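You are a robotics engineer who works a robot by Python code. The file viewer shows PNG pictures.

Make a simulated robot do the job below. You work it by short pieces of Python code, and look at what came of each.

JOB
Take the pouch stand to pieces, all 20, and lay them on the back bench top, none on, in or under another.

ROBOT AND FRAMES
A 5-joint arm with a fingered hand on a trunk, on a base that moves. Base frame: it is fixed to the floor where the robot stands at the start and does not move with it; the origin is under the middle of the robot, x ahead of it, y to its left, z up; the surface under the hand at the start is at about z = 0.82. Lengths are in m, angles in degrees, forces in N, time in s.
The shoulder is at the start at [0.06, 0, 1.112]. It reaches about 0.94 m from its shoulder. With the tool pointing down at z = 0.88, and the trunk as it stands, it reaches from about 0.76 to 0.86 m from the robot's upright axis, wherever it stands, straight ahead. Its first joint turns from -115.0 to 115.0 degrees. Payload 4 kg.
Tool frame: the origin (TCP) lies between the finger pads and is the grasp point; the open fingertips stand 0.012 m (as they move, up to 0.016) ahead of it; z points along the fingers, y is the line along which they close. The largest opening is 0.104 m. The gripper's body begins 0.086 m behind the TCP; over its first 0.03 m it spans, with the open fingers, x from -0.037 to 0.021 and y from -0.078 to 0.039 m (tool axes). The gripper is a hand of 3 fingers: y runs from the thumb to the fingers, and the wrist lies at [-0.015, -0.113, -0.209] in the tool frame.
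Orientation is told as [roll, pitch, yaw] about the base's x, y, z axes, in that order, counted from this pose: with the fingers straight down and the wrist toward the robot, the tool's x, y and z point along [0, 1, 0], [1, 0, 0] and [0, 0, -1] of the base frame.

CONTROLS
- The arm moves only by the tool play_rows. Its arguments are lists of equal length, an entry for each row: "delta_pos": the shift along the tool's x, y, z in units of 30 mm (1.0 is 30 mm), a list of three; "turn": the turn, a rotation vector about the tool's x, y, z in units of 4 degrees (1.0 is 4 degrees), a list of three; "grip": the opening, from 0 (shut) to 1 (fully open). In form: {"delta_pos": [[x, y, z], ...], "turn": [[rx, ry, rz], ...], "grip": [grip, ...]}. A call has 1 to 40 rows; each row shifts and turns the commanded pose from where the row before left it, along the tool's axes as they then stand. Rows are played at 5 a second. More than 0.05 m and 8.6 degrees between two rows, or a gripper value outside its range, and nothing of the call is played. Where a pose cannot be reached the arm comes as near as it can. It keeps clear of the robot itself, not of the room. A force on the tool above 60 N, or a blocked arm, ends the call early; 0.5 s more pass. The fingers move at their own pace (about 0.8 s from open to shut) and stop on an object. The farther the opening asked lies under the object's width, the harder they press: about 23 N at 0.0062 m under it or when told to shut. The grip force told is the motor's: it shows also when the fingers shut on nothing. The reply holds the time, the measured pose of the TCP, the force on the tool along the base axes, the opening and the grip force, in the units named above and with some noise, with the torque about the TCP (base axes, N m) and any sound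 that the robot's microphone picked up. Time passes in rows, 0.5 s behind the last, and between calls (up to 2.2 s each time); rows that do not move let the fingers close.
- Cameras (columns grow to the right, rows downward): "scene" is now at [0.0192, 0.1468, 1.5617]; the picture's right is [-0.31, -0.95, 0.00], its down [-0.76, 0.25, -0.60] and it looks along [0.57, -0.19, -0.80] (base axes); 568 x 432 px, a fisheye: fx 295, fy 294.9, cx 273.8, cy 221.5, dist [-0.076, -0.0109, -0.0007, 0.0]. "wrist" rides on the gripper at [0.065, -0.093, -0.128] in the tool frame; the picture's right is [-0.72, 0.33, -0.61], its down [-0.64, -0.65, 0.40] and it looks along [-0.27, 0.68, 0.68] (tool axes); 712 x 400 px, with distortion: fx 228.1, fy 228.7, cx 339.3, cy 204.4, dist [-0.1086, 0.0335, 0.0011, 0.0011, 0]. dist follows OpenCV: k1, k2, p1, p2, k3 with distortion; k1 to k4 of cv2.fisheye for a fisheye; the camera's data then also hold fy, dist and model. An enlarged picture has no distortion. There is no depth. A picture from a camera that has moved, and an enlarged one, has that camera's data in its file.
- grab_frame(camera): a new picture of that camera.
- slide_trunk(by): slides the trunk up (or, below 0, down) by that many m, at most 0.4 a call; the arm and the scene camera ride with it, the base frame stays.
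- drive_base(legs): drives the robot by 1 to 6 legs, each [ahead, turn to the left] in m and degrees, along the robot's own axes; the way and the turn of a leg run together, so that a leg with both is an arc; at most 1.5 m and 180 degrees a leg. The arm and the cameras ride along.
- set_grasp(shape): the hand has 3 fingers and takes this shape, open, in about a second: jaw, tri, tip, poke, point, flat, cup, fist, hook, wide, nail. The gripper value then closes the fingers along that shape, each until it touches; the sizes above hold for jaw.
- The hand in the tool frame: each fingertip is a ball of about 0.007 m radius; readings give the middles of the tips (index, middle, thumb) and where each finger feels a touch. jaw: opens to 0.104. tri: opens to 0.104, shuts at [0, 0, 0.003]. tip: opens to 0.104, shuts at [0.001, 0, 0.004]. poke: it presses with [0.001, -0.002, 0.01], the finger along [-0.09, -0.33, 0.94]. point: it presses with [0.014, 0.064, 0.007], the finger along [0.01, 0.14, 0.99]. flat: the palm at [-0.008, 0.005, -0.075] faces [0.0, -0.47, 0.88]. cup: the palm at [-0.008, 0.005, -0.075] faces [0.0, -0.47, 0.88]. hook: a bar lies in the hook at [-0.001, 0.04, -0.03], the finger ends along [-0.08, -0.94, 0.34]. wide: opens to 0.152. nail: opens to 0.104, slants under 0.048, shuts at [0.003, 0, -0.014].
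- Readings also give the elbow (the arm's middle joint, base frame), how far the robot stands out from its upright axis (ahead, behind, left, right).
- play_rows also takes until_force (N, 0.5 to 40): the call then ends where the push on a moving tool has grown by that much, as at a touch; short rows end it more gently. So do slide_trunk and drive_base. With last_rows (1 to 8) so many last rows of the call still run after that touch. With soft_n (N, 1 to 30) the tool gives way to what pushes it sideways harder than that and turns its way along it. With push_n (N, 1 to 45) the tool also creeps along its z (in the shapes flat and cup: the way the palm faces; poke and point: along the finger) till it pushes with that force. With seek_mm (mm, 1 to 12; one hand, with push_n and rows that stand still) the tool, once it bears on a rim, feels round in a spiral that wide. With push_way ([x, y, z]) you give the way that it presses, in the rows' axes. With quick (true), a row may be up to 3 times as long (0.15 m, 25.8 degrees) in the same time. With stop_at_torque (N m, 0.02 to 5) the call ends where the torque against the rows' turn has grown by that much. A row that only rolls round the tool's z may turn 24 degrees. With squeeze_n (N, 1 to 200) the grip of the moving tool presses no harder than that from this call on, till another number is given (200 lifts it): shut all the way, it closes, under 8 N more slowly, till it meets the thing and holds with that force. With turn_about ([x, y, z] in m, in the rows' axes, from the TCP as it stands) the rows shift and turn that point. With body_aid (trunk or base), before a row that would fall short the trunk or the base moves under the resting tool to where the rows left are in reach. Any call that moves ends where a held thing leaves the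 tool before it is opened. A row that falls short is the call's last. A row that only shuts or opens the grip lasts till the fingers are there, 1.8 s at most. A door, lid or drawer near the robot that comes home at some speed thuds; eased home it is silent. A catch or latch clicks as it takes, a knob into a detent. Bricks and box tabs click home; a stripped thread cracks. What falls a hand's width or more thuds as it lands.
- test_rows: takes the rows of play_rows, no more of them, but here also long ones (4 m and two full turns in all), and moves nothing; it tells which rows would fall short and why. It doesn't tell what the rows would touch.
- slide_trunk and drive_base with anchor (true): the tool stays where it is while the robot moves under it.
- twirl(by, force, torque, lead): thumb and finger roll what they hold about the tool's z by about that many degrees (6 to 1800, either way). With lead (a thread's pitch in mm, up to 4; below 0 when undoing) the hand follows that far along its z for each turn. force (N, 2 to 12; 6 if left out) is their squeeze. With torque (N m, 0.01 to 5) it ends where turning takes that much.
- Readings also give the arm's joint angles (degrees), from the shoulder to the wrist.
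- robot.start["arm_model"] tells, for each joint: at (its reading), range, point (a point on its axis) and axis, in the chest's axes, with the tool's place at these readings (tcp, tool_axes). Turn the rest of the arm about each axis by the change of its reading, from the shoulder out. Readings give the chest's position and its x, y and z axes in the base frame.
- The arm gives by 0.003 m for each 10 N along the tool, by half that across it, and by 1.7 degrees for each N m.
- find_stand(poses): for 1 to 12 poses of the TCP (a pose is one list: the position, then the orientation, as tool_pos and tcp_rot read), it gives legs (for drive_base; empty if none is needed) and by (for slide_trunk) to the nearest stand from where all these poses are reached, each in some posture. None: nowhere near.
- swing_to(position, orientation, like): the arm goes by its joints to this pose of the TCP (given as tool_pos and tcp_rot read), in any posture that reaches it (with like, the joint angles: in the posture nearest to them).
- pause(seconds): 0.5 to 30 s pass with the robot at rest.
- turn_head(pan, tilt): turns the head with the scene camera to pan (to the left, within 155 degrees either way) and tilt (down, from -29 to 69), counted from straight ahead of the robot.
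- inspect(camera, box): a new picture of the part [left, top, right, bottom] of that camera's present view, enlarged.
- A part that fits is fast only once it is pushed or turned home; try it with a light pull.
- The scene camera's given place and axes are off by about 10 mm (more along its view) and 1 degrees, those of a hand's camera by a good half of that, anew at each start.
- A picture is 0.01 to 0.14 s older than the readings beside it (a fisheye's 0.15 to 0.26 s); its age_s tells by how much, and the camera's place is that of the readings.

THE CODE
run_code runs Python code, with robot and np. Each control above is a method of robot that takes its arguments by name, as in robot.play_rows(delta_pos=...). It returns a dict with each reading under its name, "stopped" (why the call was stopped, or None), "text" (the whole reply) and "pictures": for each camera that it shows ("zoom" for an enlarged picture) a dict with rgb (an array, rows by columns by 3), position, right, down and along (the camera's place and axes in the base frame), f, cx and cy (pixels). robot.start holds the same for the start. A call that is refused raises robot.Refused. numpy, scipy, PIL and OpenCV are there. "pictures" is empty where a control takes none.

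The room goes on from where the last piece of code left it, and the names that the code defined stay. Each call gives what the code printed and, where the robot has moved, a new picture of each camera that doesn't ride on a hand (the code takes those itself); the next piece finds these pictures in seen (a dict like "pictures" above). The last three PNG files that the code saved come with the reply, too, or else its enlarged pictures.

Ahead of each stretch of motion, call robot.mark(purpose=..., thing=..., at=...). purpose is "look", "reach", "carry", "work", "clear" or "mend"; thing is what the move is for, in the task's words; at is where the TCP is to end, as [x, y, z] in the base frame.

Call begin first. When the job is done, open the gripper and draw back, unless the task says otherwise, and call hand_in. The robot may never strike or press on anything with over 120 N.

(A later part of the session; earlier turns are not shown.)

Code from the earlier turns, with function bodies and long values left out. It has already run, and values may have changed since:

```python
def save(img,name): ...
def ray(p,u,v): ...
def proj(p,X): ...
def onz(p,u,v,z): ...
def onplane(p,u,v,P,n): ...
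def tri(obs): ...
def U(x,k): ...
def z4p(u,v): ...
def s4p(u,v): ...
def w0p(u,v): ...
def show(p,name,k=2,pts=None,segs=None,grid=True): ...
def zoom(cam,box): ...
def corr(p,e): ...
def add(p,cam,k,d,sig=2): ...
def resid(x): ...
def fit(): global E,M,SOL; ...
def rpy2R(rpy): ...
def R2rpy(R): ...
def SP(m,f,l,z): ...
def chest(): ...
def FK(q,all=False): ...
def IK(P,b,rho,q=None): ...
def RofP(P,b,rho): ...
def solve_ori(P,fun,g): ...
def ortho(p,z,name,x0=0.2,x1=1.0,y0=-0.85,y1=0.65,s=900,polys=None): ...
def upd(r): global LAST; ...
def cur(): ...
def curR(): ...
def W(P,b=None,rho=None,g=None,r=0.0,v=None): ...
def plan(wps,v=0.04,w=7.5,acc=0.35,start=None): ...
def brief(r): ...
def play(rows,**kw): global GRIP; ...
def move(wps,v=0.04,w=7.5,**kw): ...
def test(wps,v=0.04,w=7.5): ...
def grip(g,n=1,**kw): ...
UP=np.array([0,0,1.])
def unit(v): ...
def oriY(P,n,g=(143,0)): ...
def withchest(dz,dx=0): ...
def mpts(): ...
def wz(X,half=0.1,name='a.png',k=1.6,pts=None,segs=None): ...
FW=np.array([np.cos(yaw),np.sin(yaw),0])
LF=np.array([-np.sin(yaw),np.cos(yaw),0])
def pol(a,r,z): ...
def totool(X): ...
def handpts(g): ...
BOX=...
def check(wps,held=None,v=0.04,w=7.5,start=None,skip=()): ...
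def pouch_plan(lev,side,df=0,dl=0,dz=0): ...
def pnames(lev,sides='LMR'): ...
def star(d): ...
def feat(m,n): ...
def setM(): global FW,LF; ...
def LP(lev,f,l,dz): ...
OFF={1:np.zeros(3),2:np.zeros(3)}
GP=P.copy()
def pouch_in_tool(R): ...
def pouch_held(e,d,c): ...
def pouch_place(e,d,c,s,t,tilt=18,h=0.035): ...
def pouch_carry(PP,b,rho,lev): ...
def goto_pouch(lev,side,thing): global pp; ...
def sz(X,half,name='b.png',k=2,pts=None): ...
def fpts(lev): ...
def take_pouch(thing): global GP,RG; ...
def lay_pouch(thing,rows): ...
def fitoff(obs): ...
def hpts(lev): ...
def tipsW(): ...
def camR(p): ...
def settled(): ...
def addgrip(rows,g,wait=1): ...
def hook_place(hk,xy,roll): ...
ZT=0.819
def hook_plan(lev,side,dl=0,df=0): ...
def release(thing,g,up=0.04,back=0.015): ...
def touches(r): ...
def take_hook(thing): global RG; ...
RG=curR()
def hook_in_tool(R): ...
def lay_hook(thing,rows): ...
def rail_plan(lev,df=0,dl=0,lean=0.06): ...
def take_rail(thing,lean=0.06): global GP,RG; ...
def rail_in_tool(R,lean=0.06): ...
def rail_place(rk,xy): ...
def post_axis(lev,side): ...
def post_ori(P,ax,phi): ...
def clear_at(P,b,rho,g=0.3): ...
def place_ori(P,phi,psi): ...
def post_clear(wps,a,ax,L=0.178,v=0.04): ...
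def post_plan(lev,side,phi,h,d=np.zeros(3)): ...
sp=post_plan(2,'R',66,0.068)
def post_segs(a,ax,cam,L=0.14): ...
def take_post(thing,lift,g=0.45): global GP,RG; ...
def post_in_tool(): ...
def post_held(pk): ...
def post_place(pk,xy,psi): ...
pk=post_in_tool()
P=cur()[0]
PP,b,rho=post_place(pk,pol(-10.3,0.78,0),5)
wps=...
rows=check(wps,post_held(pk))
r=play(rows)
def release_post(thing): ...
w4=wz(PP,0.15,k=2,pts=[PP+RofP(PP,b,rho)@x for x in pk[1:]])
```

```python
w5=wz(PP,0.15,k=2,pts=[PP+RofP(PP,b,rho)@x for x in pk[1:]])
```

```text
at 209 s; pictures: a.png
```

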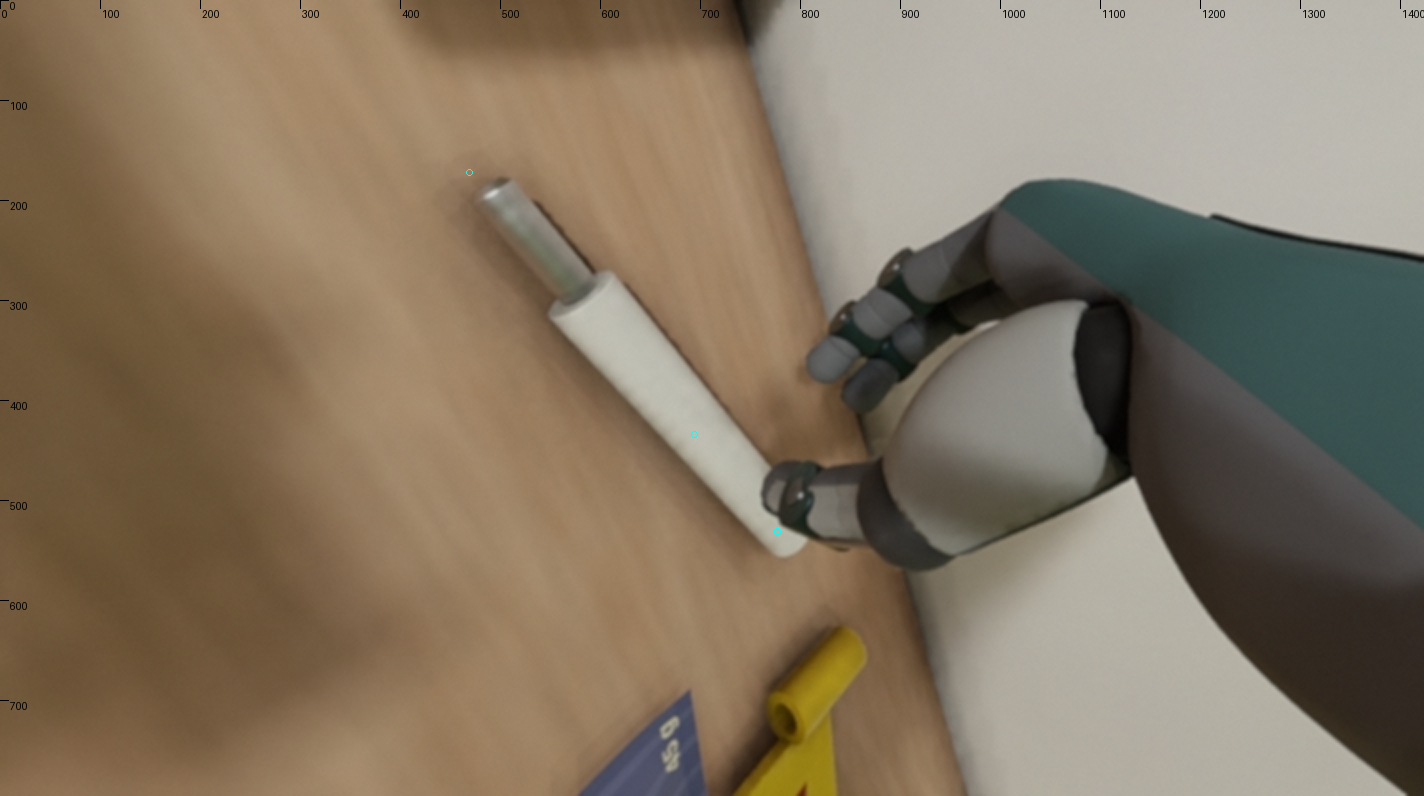

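```python
sp=post_plan(2,'L',66,0.074,d=np.array([0.0005,0,0])); G=sp['G']; print(G)
A=G[0]-0.045*sp['R'][:,2]; bA,rA=post_ori(A,sp['ax'],66)
wps=[W([0.70,-0.12,1.06],138,-20,0.35,r=0.1),W([0.53,0.10,1.13],118,50,0.5,r=0.08),W(A,bA,rA,0.5)]
rows=check(wps); post_clear(wps,sp['a'],sp['ax'])
```

```text
(array([0.5146, 0.2886, 1.064 ]), np.float64(104.88677326152333), np.float64(72.7672949810218))
19 rows [-23.   8.  49. -54. -40.] [ 10.  70. 137.  22.  73.] {'hand-postL2': (0.018, 19)}
post clearance [0.321 0.318 0.313 0.306 0.297 0.282 0.261 0.24  0.221 0.203 0.19  0.178
 0.17  0.163 0.144 0.108 0.075 0.048 0.035 0.032]
at 209 s; pictures: none, as the robot has not moved
```

```python
robot.mark(purpose='reach',thing='the upper left post',at=list(G[0]))
play(rows)
w=robot.grab_frame(camera='wrist')['pictures']['wrist']
w4=wz(G[0],0.1,k=1.5,segs=post_segs(sp['a'],sp['ax'],w['position']),pts=tipsW())
z11=sz(G[0],0.11,k=1.5); show(z11,'b.png',k=1.5,segs=post_segs(sp['a'],sp['ax'],z11['position']),pts=tipsW())
```

```text
t 213.6 P [0.4986, 0.2504, 1.0783] b,rho [104.5  72.7] F [-0.2, 0.9, 0.2] T [0.0, 0.01, 0.01] w 0.0504 gf 0.1 tips [[0.0057, 0.0335, 0.004], [-0.0111, 0.0329, 0.0037], [0.0005, -0.0322, 0.0026]] stop None ["joints allow a turn about the tool's z of: [0.0, 0.0]"]
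at 214 s; pictures: scene, a.png, b.png
```

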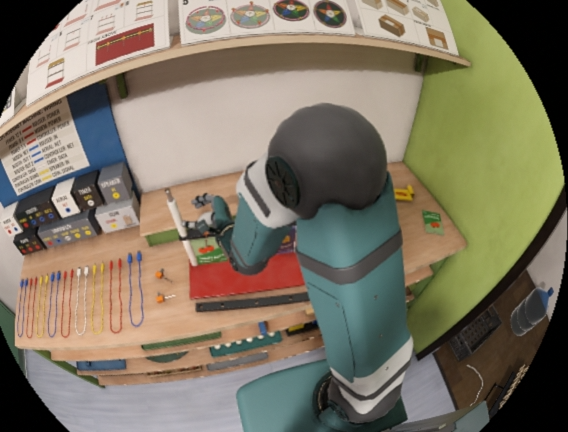

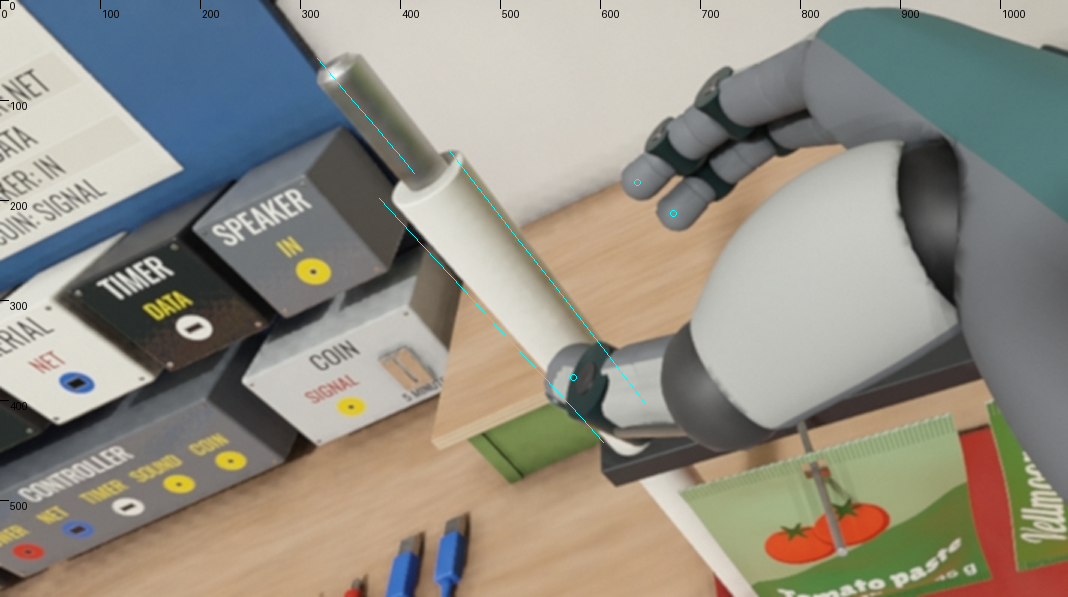

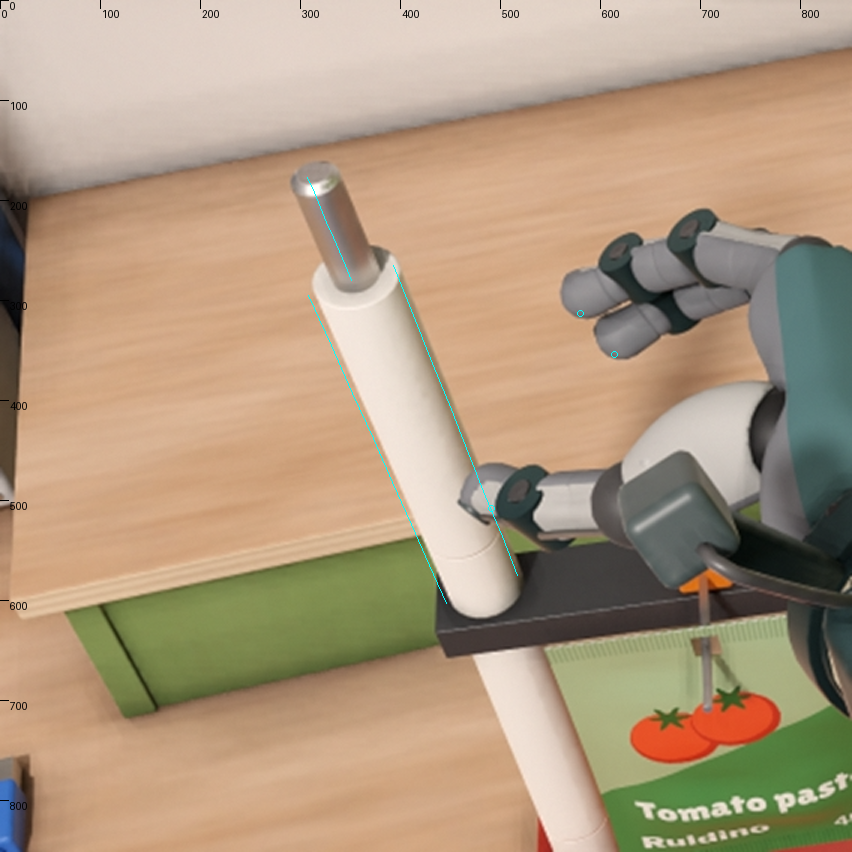

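```python
sp=post_plan(2,'L',66,0.074,d=np.array([0.0005,-0.0012,0]))
take_post('the upper left post',0.04*unit(UP-0.03*FW))
z11=sz(G[0],0.12,k=1.3)
w4=wz(cur()[0],0.1,k=1.5)
del BOX['postL2']; ZT=0.8205; BOX['table'][1][2]=ZT
pk=post_in_tool(); PP,b,rho=post_place(pk,pol(-10.0,0.722,0),5)
P=cur()[0]
wps=[W(P+[0.015,-0.04,0.025],106,70,r=0.03),W([0.60,0.02,1.13],122,30,r=0.08),W([0.69,-0.13,1.02],138,-25,r=0.06),W(PP+[0,0,0.07],b,rho,r=0.03),W(PP+[0,0,0.012],b,rho,v=0.025)]
rows=check(wps,post_held(pk))
```

```text
post clearance [0.03  0.027 0.021 0.015 0.013 0.012]
t 216.5 P [0.5132, 0.2891, 1.0639] b,rho [104.8  73. ] F [0.0, -0.3, 0.2] T [-0.03, 0.01, -0.01] w 0.0154 gf 9.4 tips [[0.0063, 0.0128, 0.0046], [-0.0116, 0.0148, 0.0045], [0.0, -0.0171, 0.0035]] stop None ['mean force: [0.01, 0.04, 0.0]', 'touch: [[0.0052, 0.0089, 0.0014], [-0.0105, 0.0103, 0.0048], [-0.0005, -0.0118, 0.0011]]', "joints allow a turn about the tool's z of: [0.0, 0.0]"]
t 219.1 P [0.5122, 0.2883, 1.1065] b,rho [104.9  73. ] F [0.4, 0.4, -1.1] T [0.03, 0.0, 0.01] w 0.016 gf 9.9 tips [[0.0063, 0.0118, 0.0038], [-0.0107, 0.0149, 0.0034], [0.0, -0.0161, 0.0024]] stop None ['touch: [[0.005, 0.0089, 0.0009], [-0.0106, 0.0102, 0.0039], [-0.0012, -0.0107, 0.0008]]', "joints allow a turn about the tool's z of: [0.0, 0.0]"]
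place (array([  9.,  66.,  69.,   7., -40.]), np.True_, {'hand-table': -0.002, 'hand-postR1': 0.017, 'hand-rail1': 0.017, 'arm-postR1': 0.012, 'arm-rail1': 0.012}) 141.2670469634701 -40.09025170705657 [ 0.711  -0.1254  0.8334] ends [ 0.7392 -0.1959  0.8315] [ 0.6728 -0.0307  0.8315]
21 rows [-26.  12.  70. -47. -40.] [ 10.  64. 131.  13.  73.] {'hand-table': (0.011, 21), 'hand-rods': (0.047, 19), 'hand-postR1': (0.017, 21), 'hand-rail1': (0.009, 20), 'arm-postR1': (0.022, 21), 'arm-rail1': (0.019, 21), 'held-table': (0.012, 21), 'held-riser': (0.042, 21), 'held-rods': (0.034, 0), 'held-postL1': (0.017, 0), 'held-rail1': (0.025, 0)}
at 219 s; pictures: scene, b.png, a.png
```

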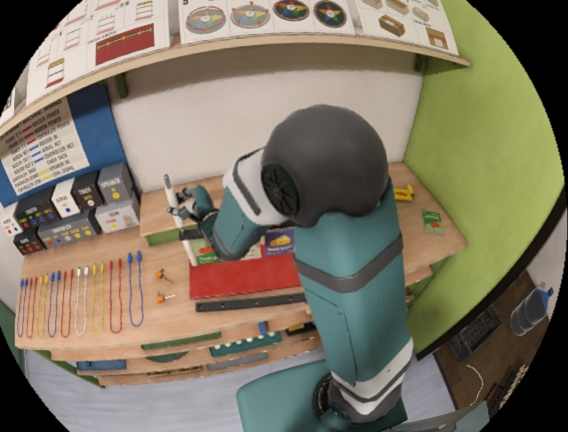

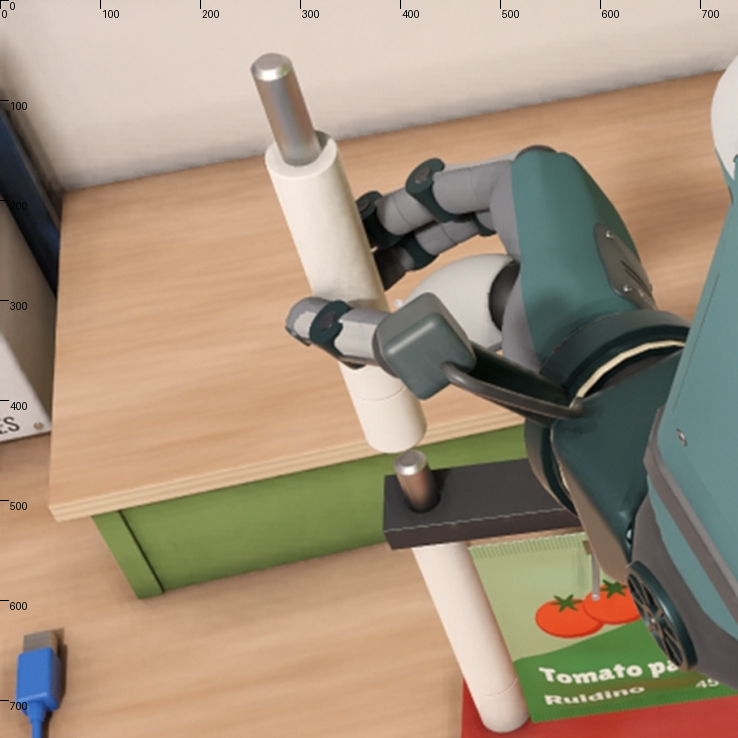

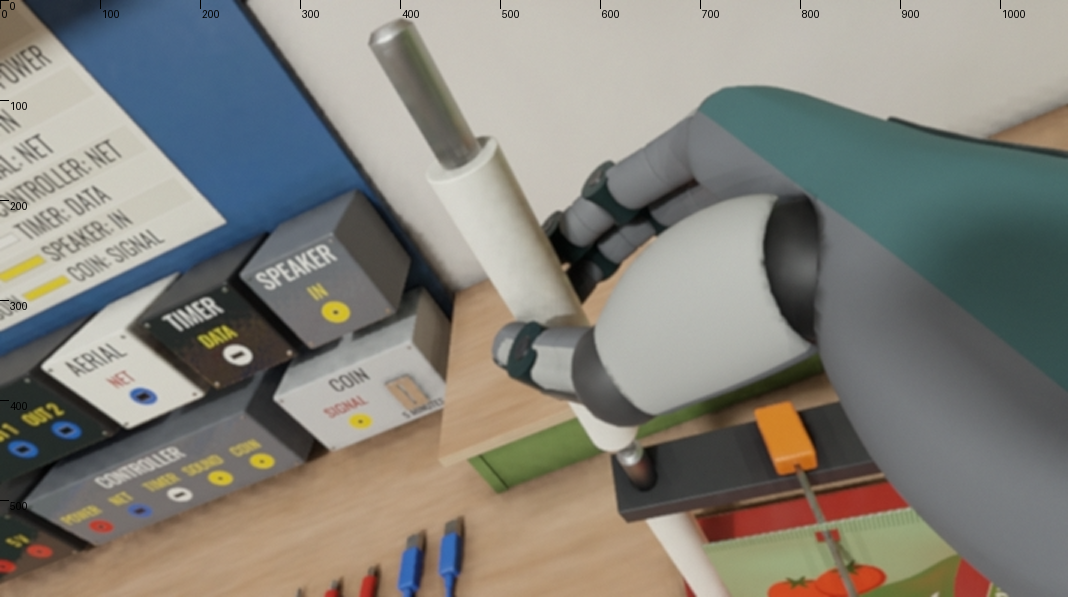

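```python
def axis_from_wrist(p,k,top,sh):
    pc=dict(p); pc=corr(p,E[1]); R=curR(); P=cur()[0]
    X=[R.T@(onplane(pc,U(u,k),U(v,k),P-0.001*R[:,1],R[:,1])-P) for u,v in (top,sh)]; print(X); return X
X=axis_from_wrist(w4,1.5,(392,32),(462,160))
print('planned',pk[3],pk[1]-(0.14-sp['h'])*pk[0])
# same pixels for the first post
X1=axis_from_wrist(w4,1.5,(355,16),(436,147))
```

```text
[array([ 0.0844, -0.001 , -0.0532]), array([ 0.0543, -0.001 , -0.0368])]
planned [ 0.0941  0.     -0.0396] [ 0.0594  0.     -0.0242]
[array([ 0.0924, -0.001 , -0.0494]), array([ 0.0612, -0.001 , -0.0341])]
at 219 s; pictures: none, as the robot has not moved
```

```python
u=np.array([-np.sin(np.radians(63)),0,np.cos(np.radians(63))]); c=np.array([-0.001,0,0.0]); pk=(u,c,c+sp['h']*u,c-(0.178-sp['h'])*u)
PP,b,rho=post_place(pk,pol(-10.7,0.724,0),11)
wps=[W(P+[0.015,-0.04,0.025],106,70,r=0.03),W([0.61,0.02,1.14],122,30,r=0.08),W([0.705,-0.145,1.03],142,-30,r=0.06),W(PP+[0.003,-0.004,0.07],b,rho,r=0.03),W(PP+[0,0,0.012],b,rho,v=0.025)]
rows=check(wps,post_held(pk))
```

```text
place (array([  9.,  67.,  65.,  12., -50.]), np.True_, {'hand-table': -0.006, 'hand-postR1': 0.015, 'hand-rail1': 0.015, 'arm-postR1': 0.021, 'arm-rail1': 0.02}) 144.4256984330313 -49.995476334351736 [ 0.7114 -0.1344  0.8311] ends [ 0.748  -0.1998  0.8315] [ 0.6612 -0.0444  0.8315]
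22 rows [-26.  12.  66. -47. -50.] [ 11.  66. 131.  22.  73.] {'hand-table': (0.008, 22), 'hand-postR1': (0.015, 22), 'hand-rail1': (0.008, 21), 'arm-postR1': (0.027, 22), 'arm-rail1': (0.03, 22), 'held-table': (0.012, 22), 'held-rods': (0.035, 0), 'held-postL1': (0.018, 0), 'held-rail1': (0.026, 0)}
at 219 s; pictures: none, as the robot has not moved
```

```python
BOX['postR1']=([0.49,-0.053,0.82],[0.527,-0.029,0.975]); BOX['pinR']=([0.494,-0.048,0.97],[0.511,-0.034,1.013]); BOX['rail1']=([0.488,-0.057,0.974],[0.524,0.12,0.99]); BOX['rail1L']=([0.497,0.0,0.974],[0.537,0.305,1.005])
PP,b,rho=post_place(pk,pol(-10.7,0.724,0),7); PP[2]+=0.004
wps=[W(P+[0.015,-0.04,0.025],106,70,r=0.03),W([0.61,0.02,1.14],122,30,r=0.08),W([0.705,-0.145,1.03],141,-28,r=0.06),W(PP+[0.003,-0.004,0.07],b,rho,r=0.03),W(PP+[0,0,0.010],b,rho,v=0.025)]
rows=check(wps,post_held(pk))
robot.mark(purpose='carry',thing='the upper left post',at=list(PP))
r=play(rows)
if not r['stopped']: move([W(PP-[0,0,0.005],b,rho)],v=0.003,until_force=2)
w4=wz(cur()[0],0.13,k=1.5)
```

```text
place (array([ 10.,  66.,  69.,   7., -46.]), np.True_, {'hand-table': -0.005, 'hand-postR1': 0.013, 'hand-rail1': 0.026, 'hand-pinR': 0.036, 'arm-rail1': 0.03, 'arm-pinR': 0.025}) 141.22811439398774 -46.01476091914196 [ 0.7114 -0.1344  0.831 ] ends [ 0.7441 -0.2018  0.8315] [ 0.6666 -0.0416  0.8315]
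22 rows [-26.  12.  69. -47. -46.] [ 11.  64. 131.  20.  73.] {'hand-table': (0.01, 22), 'hand-rods': (0.047, 22), 'hand-postR1': (0.013, 22), 'hand-rail1': (0.017, 21), 'hand-pinR': (0.031, 21), 'hand-rail1L': (0.038, 21), 'arm-postR1': (0.048, 22), 'arm-rail1': (0.038, 22), 'arm-pinR': (0.031, 22), 'held-table': (0.014, 22), 'held-rods': (0.035, 0), 'held-postL1': (0.018, 0), 'held-rail1L': (0.026, 0)}
t 224.1 P [0.7097, -0.1347, 0.8432] b,rho [141.5 -46.2] F [0.2, 0.7, 0.4] T [0.02, 0.0, 0.01] w 0.0148 gf 10.2 tips [[0.0073, 0.0112, 0.0035], [-0.0107, 0.0149, 0.0034], [0.0011, -0.0156, 0.0035]] stop None ['touch: [[0.0055, 0.0081, 0.0023], [-0.0113, 0.0096, 0.0041], [-0.0009, -0.011, 0.0012]]', "joints allow a turn about the tool's z of: [0.0, 0.0]"]
t 225.8 P [0.7128, -0.1363, 0.8375] b,rho [141.2 -46.2] F [0.1, 0.9, -0.2] T [0.0, -0.01, -0.02] w 0.0149 gf 10.4 tips [[0.0065, 0.0106, 0.0043], [-0.0107, 0.0149, 0.0034], [0.0011, -0.0156, 0.0035]] stop stopped in row 6: the force on the tool changed by as much as was asked; the commanded pose now lies on the row's line, as far along as the tool got ['touch: [[0.0067, 0.0084, 0.0035], [-0.01, 0.0098, 0.0039], [-0.0012, -0.0113, 0.0009]]', "joints allow a turn about the tool's z of: [0.0, 0.0]", "stopped in row 6: the force on the tool changed by as much as was asked; the commanded pose now lies on the row's line, as far along as the tool got"]
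at 226 s; pictures: scene, a.png
```

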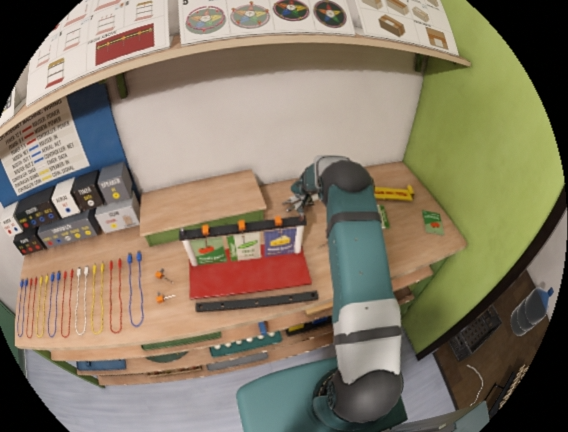

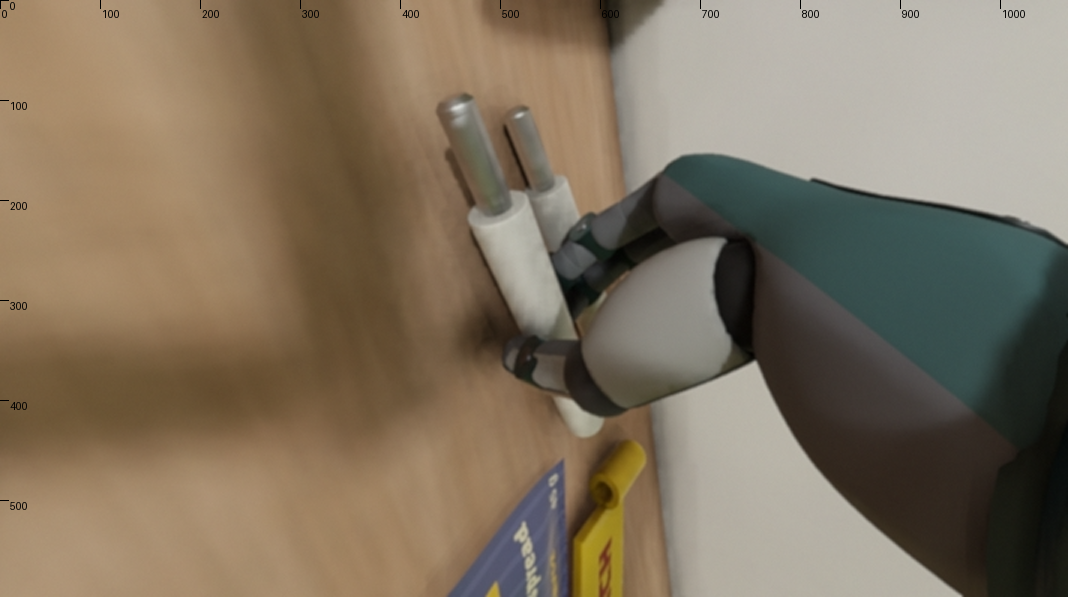

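```python
def release_post(thing,out=None):
    P=cur()[0]; zt=curR()[:,2]; Q=P+0.045*UP+(-0.01*zt if out is None else out)
    robot.mark(purpose='clear',thing=thing,at=list(Q))
    rows=plan([W(P+0.014*UP,v=0.008),W(Q)],v=0.025)[0]; rows['grip']=[0.28]*len(rows['grip'])
    for i in range(2):
        for k,val in (('delta_pos',[0,0,0]),('turn',[0,0,0]),('grip',0.28)): rows[k].insert(0,val)
    return play(rows)
release_post('the upper left post',np.array([0.006,-0.008,0]))
w4=wz(PP,0.15,k=1.5)
z15=sz(LP(1,0,0,-0.03),0.2,pts=np.vstack([fpts(1),hpts(1)]))
```

```text
t 228.2 P [0.7164, -0.143, 0.8817] b,rho [141.3 -46.2] F [0.2, 0.0, -0.5] T [-0.01, -0.04, 0.02] w 0.0298 gf 0.2 tips [[0.0063, 0.0199, 0.0037], [-0.0114, 0.022, 0.0036], [-0.0006, -0.023, 0.0029]] stop None ["joints allow a turn about the tool's z of: [0.0, 0.0]"]
at 228 s; pictures: scene, a.png, b.png
```

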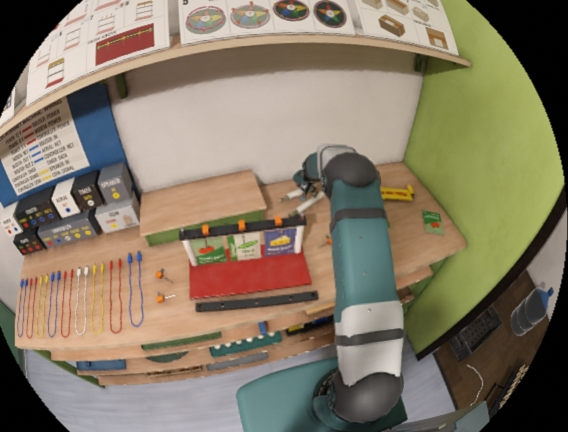

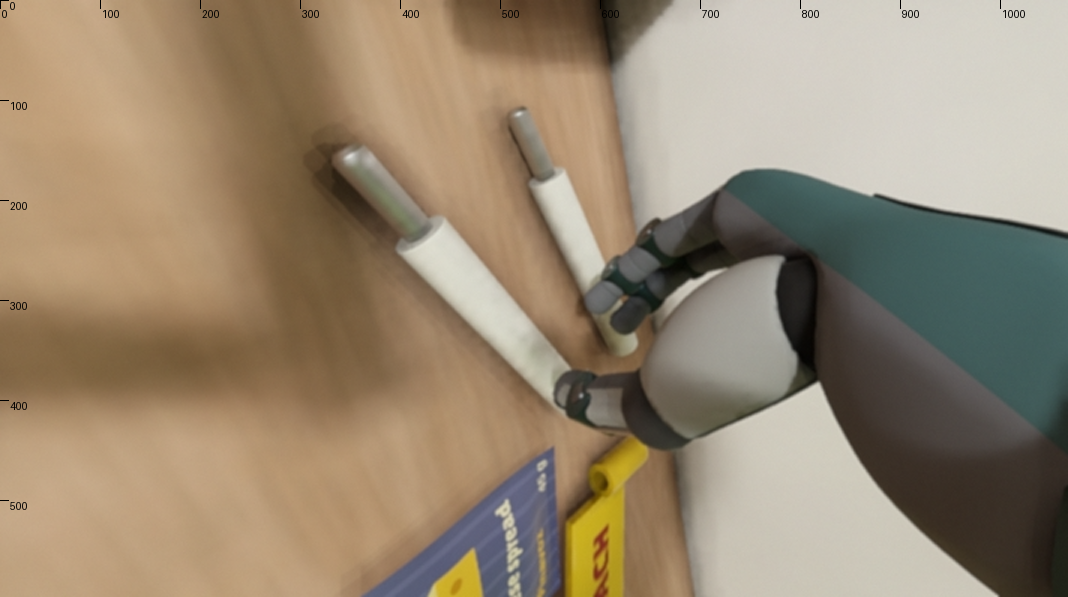

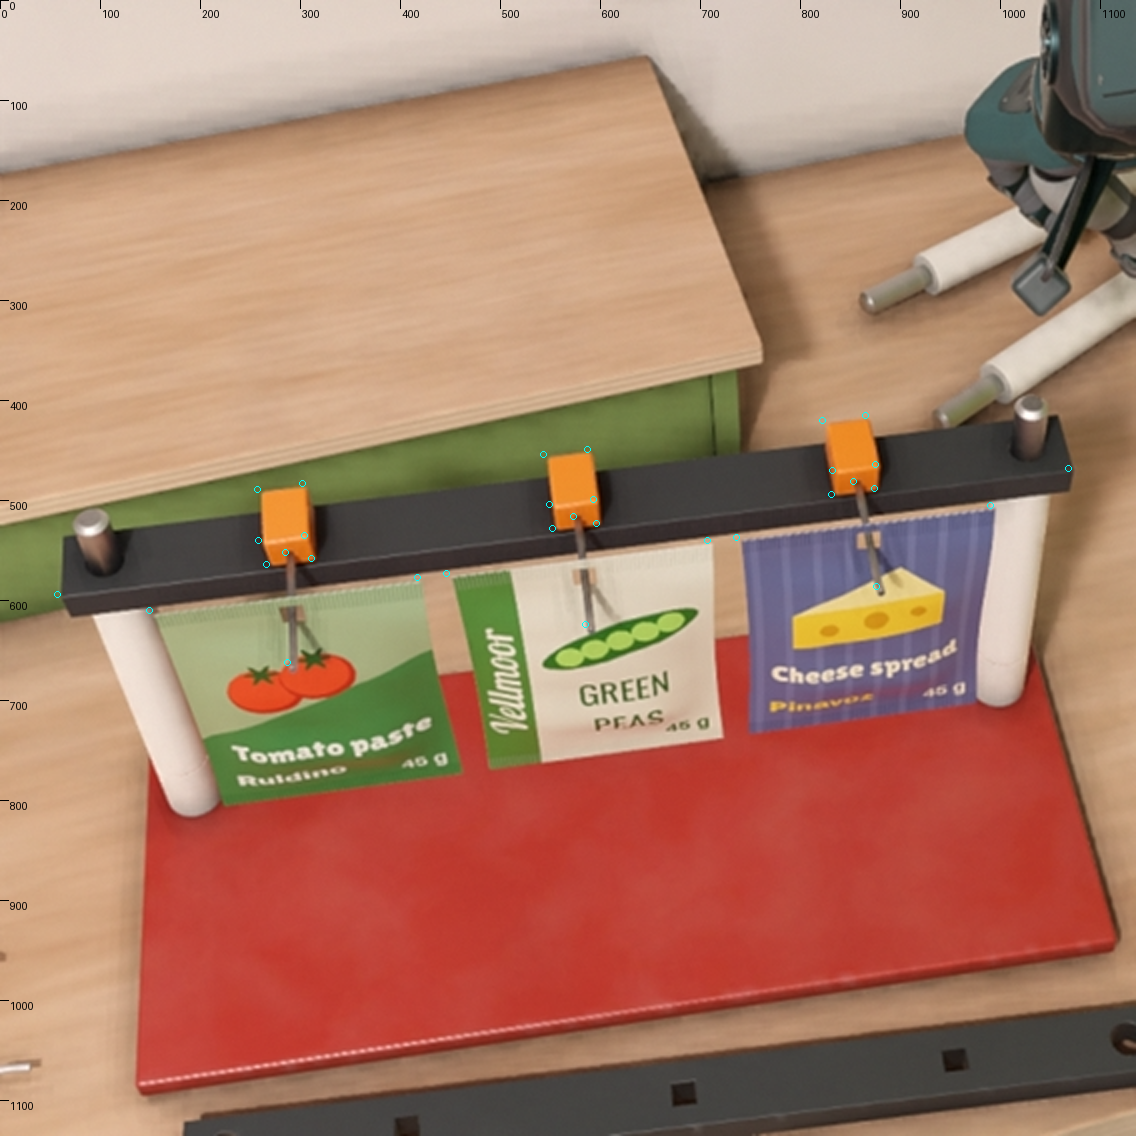

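```python
wa=corr(w4,E[1]); print([onz(wa,U(u,1.5),U(v,1.5),0.8315).round(3) for u,v in ((350,157),(420,232),(572,400),(518,113),(622,345),(553,448))])
w5=wz(PP,0.15,k=1.5)
z16=sz([0.66,-0.1,0.83],0.15,k=1.5)
```

```text
[array([ 0.667, -0.054,  0.832]), array([ 0.685, -0.084,  0.832]), array([ 0.753, -0.207,  0.832]), array([ 0.752, -0.036,  0.832]), array([ 0.817, -0.201,  0.832]), array([ 0.731, -0.224,  0.832])]
at 228 s; pictures: a.png, b.png
```

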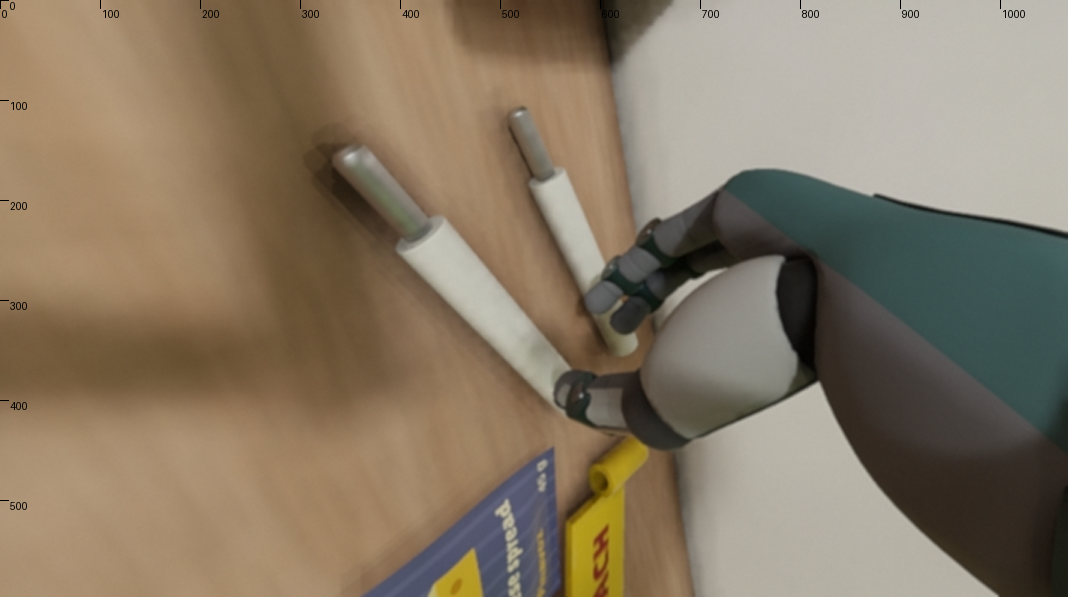

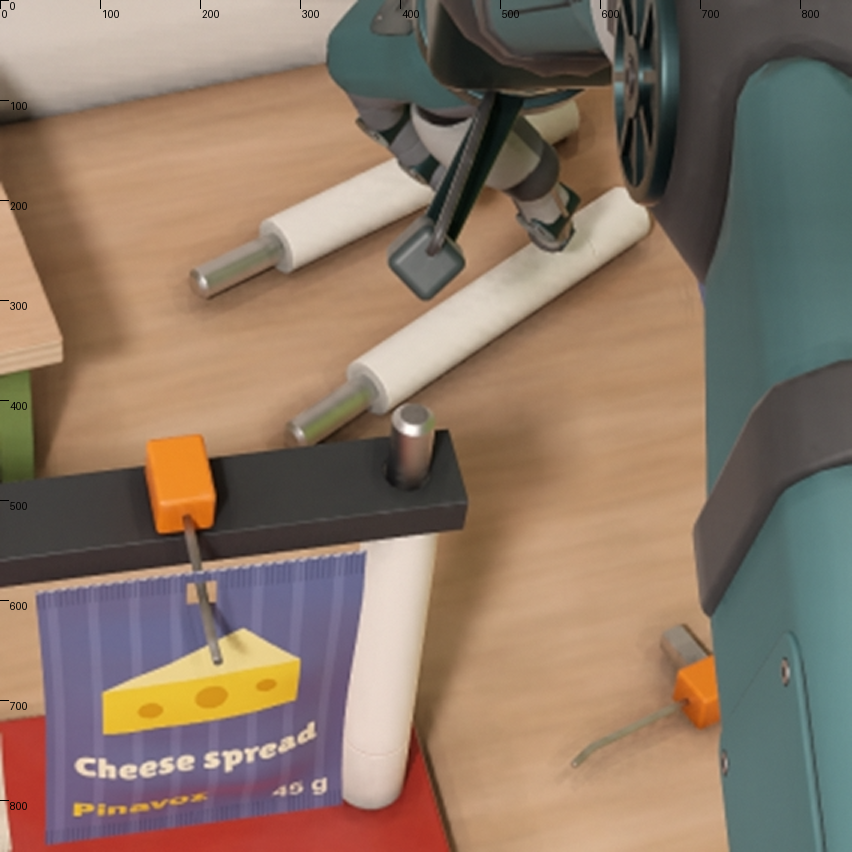

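```python
OFF[1]=np.array([0.001,0.0005,0.0])
BOX['rods']=([0.447,-0.025,0.86],[0.50,0.275,1.0])
pp=pouch_plan(1,'L'); A=pp['A']
robot.mark(purpose='reach',thing='the lower left pouch (tomato paste)',at=list(pp['C'][0]))
wps=[W([0.70,-0.14,1.04],142,-30,0.2,r=0.09),W([0.52,0.10,1.10],141,18,r=0.07),W(A[0]+[0,-0.012,0.025],A[1],A[2],r=0.02),W(*A)]
rows=check(wps); play(rows)
w2=wz(LP(1,-0.03,0.1,0),0.06,k=2,pts=np.vstack([fpts(1),tipsW()]))
z8=sz(LP(1,-0.03,0.09,-0.02),0.1,k=1.5,pts=np.vstack([fpts(1),tipsW()]))
```

```text
17 rows [-18.  10.  69.   0. -46.] [ 11.  61. 125.  22.  26.] {'hand-table': (0.045, 0), 'hand-rods': (0.018, 17), 'hand-postR1': (0.024, 0), 'hand-rail1': (0.023, 0), 'hand-pinR': (0.037, 1), 'hand-rail1L': (0.013, 17)}
t 232.1 P [0.4813, 0.1858, 1.0306] b,rho [139.7  26.4] F [-0.1, -0.1, -0.4] T [0.0, 0.02, 0.01] w 0.0216 gf 0.1 tips [[0.0059, 0.0166, 0.0041], [-0.0114, 0.0178, 0.004], [0.0005, -0.0183, 0.0023]] stop None ["joints allow a turn about the tool's z of: [0.0, 0.0]"]
at 232 s; pictures: scene, a.png, b.png
```

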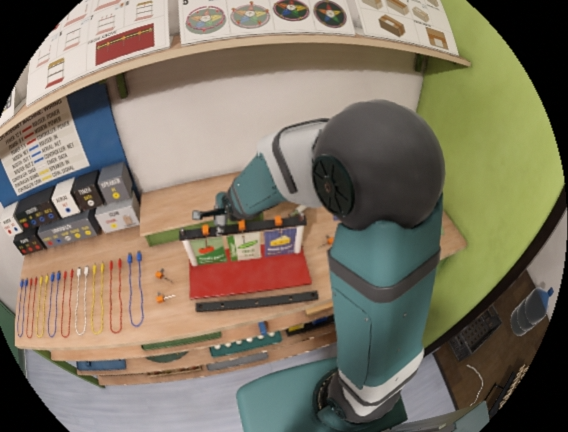

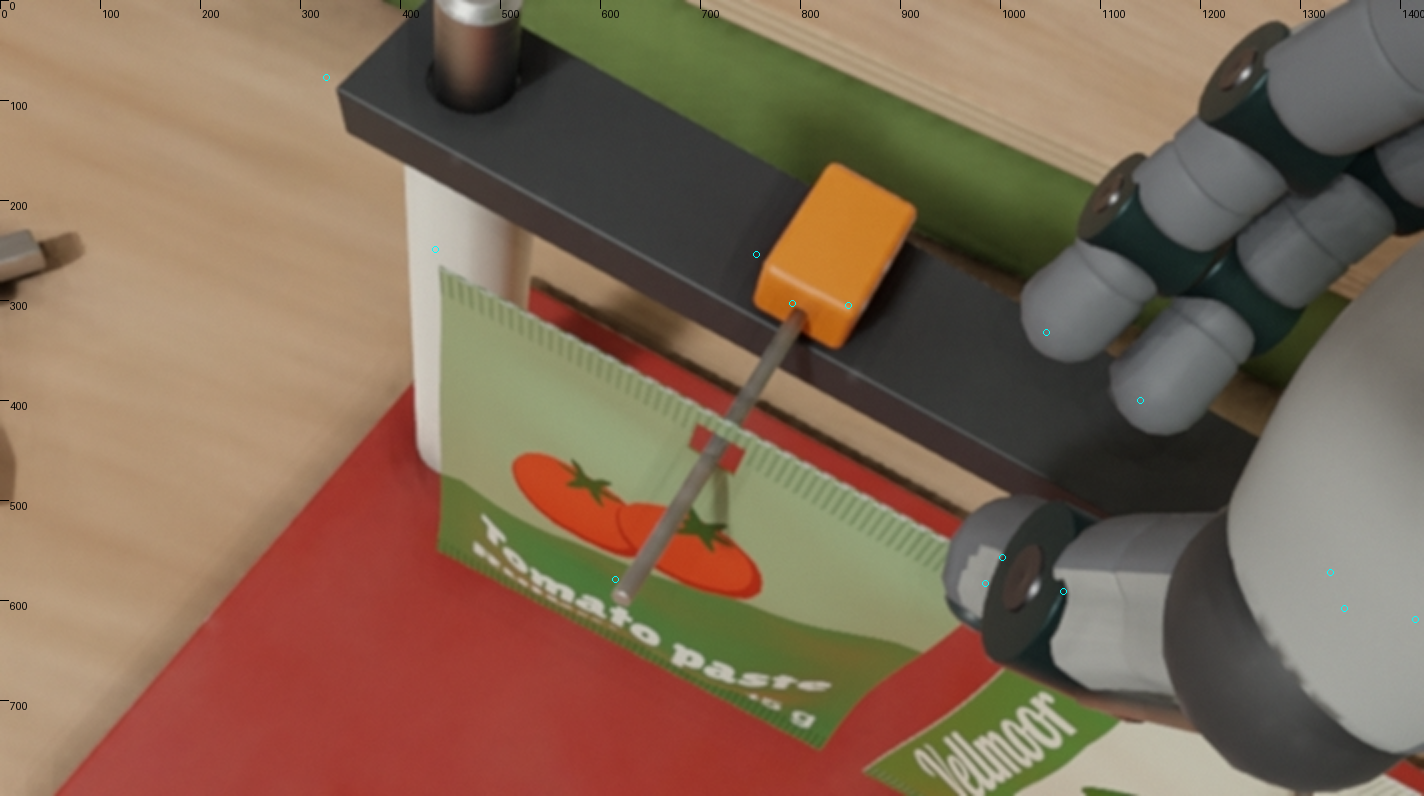

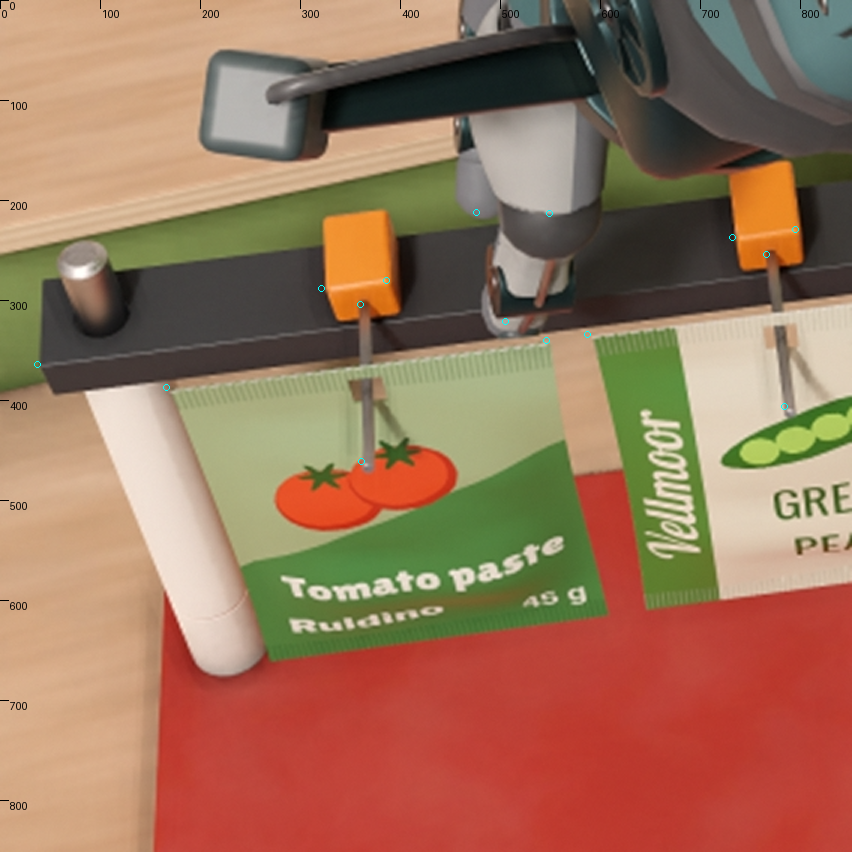

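```python
OFF[1]=np.array([0.0,-0.0005,0.0]); pp=pouch_plan(1,'L')
def take_pouch(thing):
    global GP,RG
    rows=plan([W(*pp['B'],r=0.005),W(*pp['C'])],v=0.014)[0]
    r=play(addgrip(rows,0.0,1),squeeze_n=200); t=touches(r)
    if r['stopped'] or any(x is None for x in t): print('CHECK GRIP'); return False
    P=cur()[0]; GP=P.copy(); RG=curR(); Pout=P-0.04*FW+0.003*UP
    robot.mark(purpose='work',thing=thing+': slide it off its hook',at=list(Pout))
    move([W(P-0.004*FW+0.002*UP,r=0.003),W(Pout,*oriY(Pout,FW))],v=0.014); return True
def pouch_carry1(PP,b,rho):
    P0_,b0,r0=cur(); az=np.degrees(np.arctan2(PP[1],PP[0])); rr=np.hypot(PP[0],PP[1])
    Pm=np.array([0.408,min(P0_[1]-0.03,-0.03),P0_[2]+0.015]); via=np.array([0.395,-0.16,P0_[2]+0.025])
    return [W(Pm,*oriY(Pm,FW),r=0.05),W(via,143,10,r=0.05),W(pol(min(az-3,-28),max(rr-0.05,0.48),0.97),b,rho-30,r=0.06),W(PP+[0,0,0.025],b,rho,r=0.015),W(PP,b,rho,v=0.012)]
take_pouch('the lower left pouch')
w3=wz(cur()[0]-0.02*UP+0.03*LF,0.085,k=1.5)
e,d,c=pouch_in_tool(RG); PP,b,rho,dh=pouch_place(e,d,c,0.635,-0.275,h=0.0335)
wps=pouch_carry1(PP,b,rho); rows=check(wps,pouch_held(e,d,c))
```

```text
t 235.0 P [0.469, 0.1992, 0.9894] b,rho [139.6  28.4] F [-0.1, 0.2, -0.1] T [0.03, -0.01, -0.01] w 0.0 gf 23.1 tips [[0.0029, 0.0023, 0.0039], [-0.0111, 0.0039, 0.0024], [-0.0004, -0.0084, 0.0019]] stop None ['mean force: [0.07, 0.07, 1.66]', 'touch: [[0.0025, -0.0017, 0.003], [-0.0107, -0.0011, 0.003], [0.0004, -0.0044, 0.0027]]', "joints allow a turn about the tool's z of: [0.0, 0.0]"]
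t 237.1 P [0.4294, 0.2008, 0.9937] b,rho [138.5  30.8] F [0.1, 0.0, -1.4] T [-0.03, -0.03, 0.01] w 0.0 gf 23.5 tips [[0.0068, 0.0026, 0.0034], [-0.0095, 0.0038, 0.0031], [-0.0001, -0.0096, 0.0024]] stop None ['touch: [[0.0059, -0.0024, 0.0036], [-0.0104, -0.0001, 0.003], [0.0001, -0.0041, 0.0025]]', "joints allow a turn about the tool's z of: [0.0, 0.0]"]
place [ 0.522  -0.4486  0.854 ] 143.60555083019096 170.7739585649396 dir -15.200247122402237
37 rows [-21.   5.  92. -12.  -1.] [ 44.  57. 142.  -2. 171.] {'hand-table': (0.011, 37), 'hand-rods': (-0.005, 0), 'hand-rail1': (0.046, 3), 'hand-rail1L': (0.04, 0), 'held-table': (-0.005, 37), 'held-rods': (0.001, 0), 'held-base': (0.049, 5)}
at 237 s; pictures: scene, a.png
```

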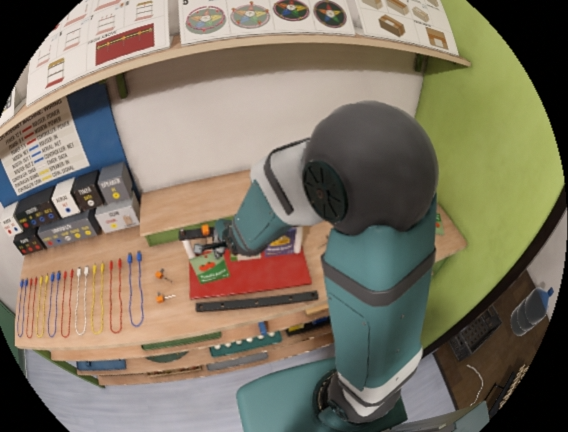

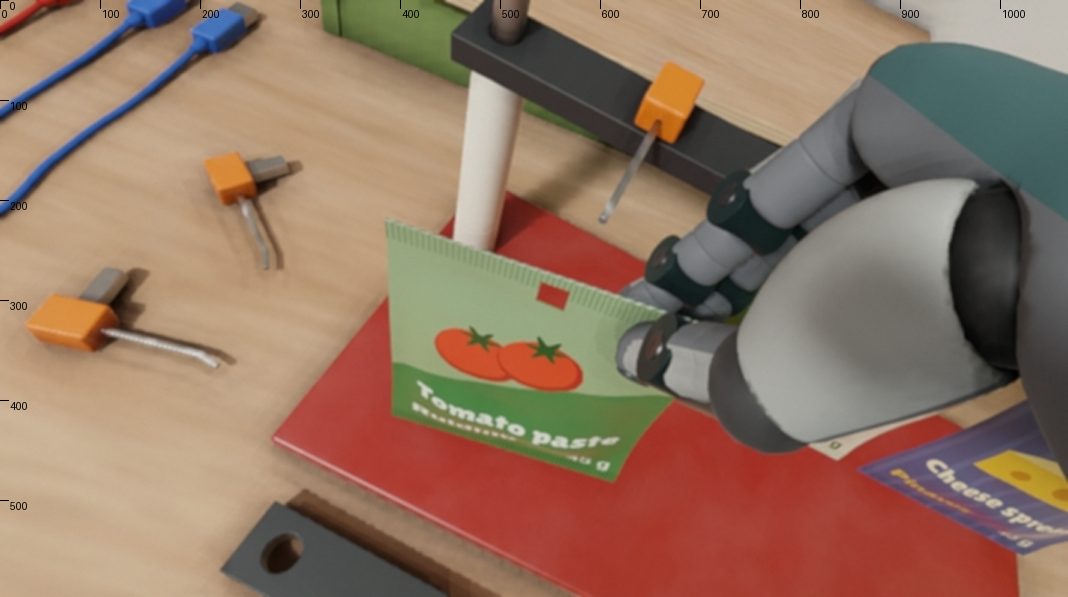

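```python
PP,b,rho,dh=pouch_place(e,d,c,0.64,-0.287,h=0.0335)
wps=pouch_carry1(PP,b,rho); wps.insert(0,W(cur()[0]+[-0.012,-0.04,0.008],139,26,r=0.02)); rows=check(wps,pouch_held(e,d,c))
wP4=lay_pouch('the lower left pouch (tomato paste)',rows)
z10=sz([0.6,-0.2,0.82],0.3,name='b.png',k=1.5)
```

```text
place [ 0.523  -0.4618  0.854 ] 143.6056011395626 170.77405848622612 dir -15.977818625170762
37 rows [-21.   5.  90. -12.  -1.] [ 45.  58. 142.  -2. 171.] {'hand-table': (0.011, 37), 'hand-rods': (-0.005, 0), 'hand-rail1L': (0.04, 0), 'held-table': (-0.005, 37), 'held-rods': (0.001, 0)}
t 244.9 P [0.5187, -0.4629, 0.8558] b,rho [143.5 170.6] F [-0.7, 0.3, -0.6] T [0.05, 0.04, -0.01] w 0.0 gf 22.6 tips [[0.0058, 0.0013, 0.0045], [-0.0131, 0.0014, 0.0033], [0.0, -0.0095, 0.0026]] stop None ['touch: [[0.0054, -0.0029, 0.0041], [-0.0127, -0.0014, 0.0037], [-0.0004, -0.0055, 0.0034]]', "joints allow a turn about the tool's z of: [0.0, 0.0]"]
t 247.6 P [0.4769, -0.4506, 0.8842] b,rho [143.5 170.5] F [-0.5, 0.0, -0.7] T [-0.01, 0.03, 0.03] w 0.021 gf 0.0 tips [[0.0056, 0.0176, 0.0035], [-0.0115, 0.0175, 0.0045], [-0.001, -0.019, 0.0023]] stop None ["joints allow a turn about the tool's z of: [0.0, 0.0]"]
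at 248 s; pictures: scene, a.png, b.png
```

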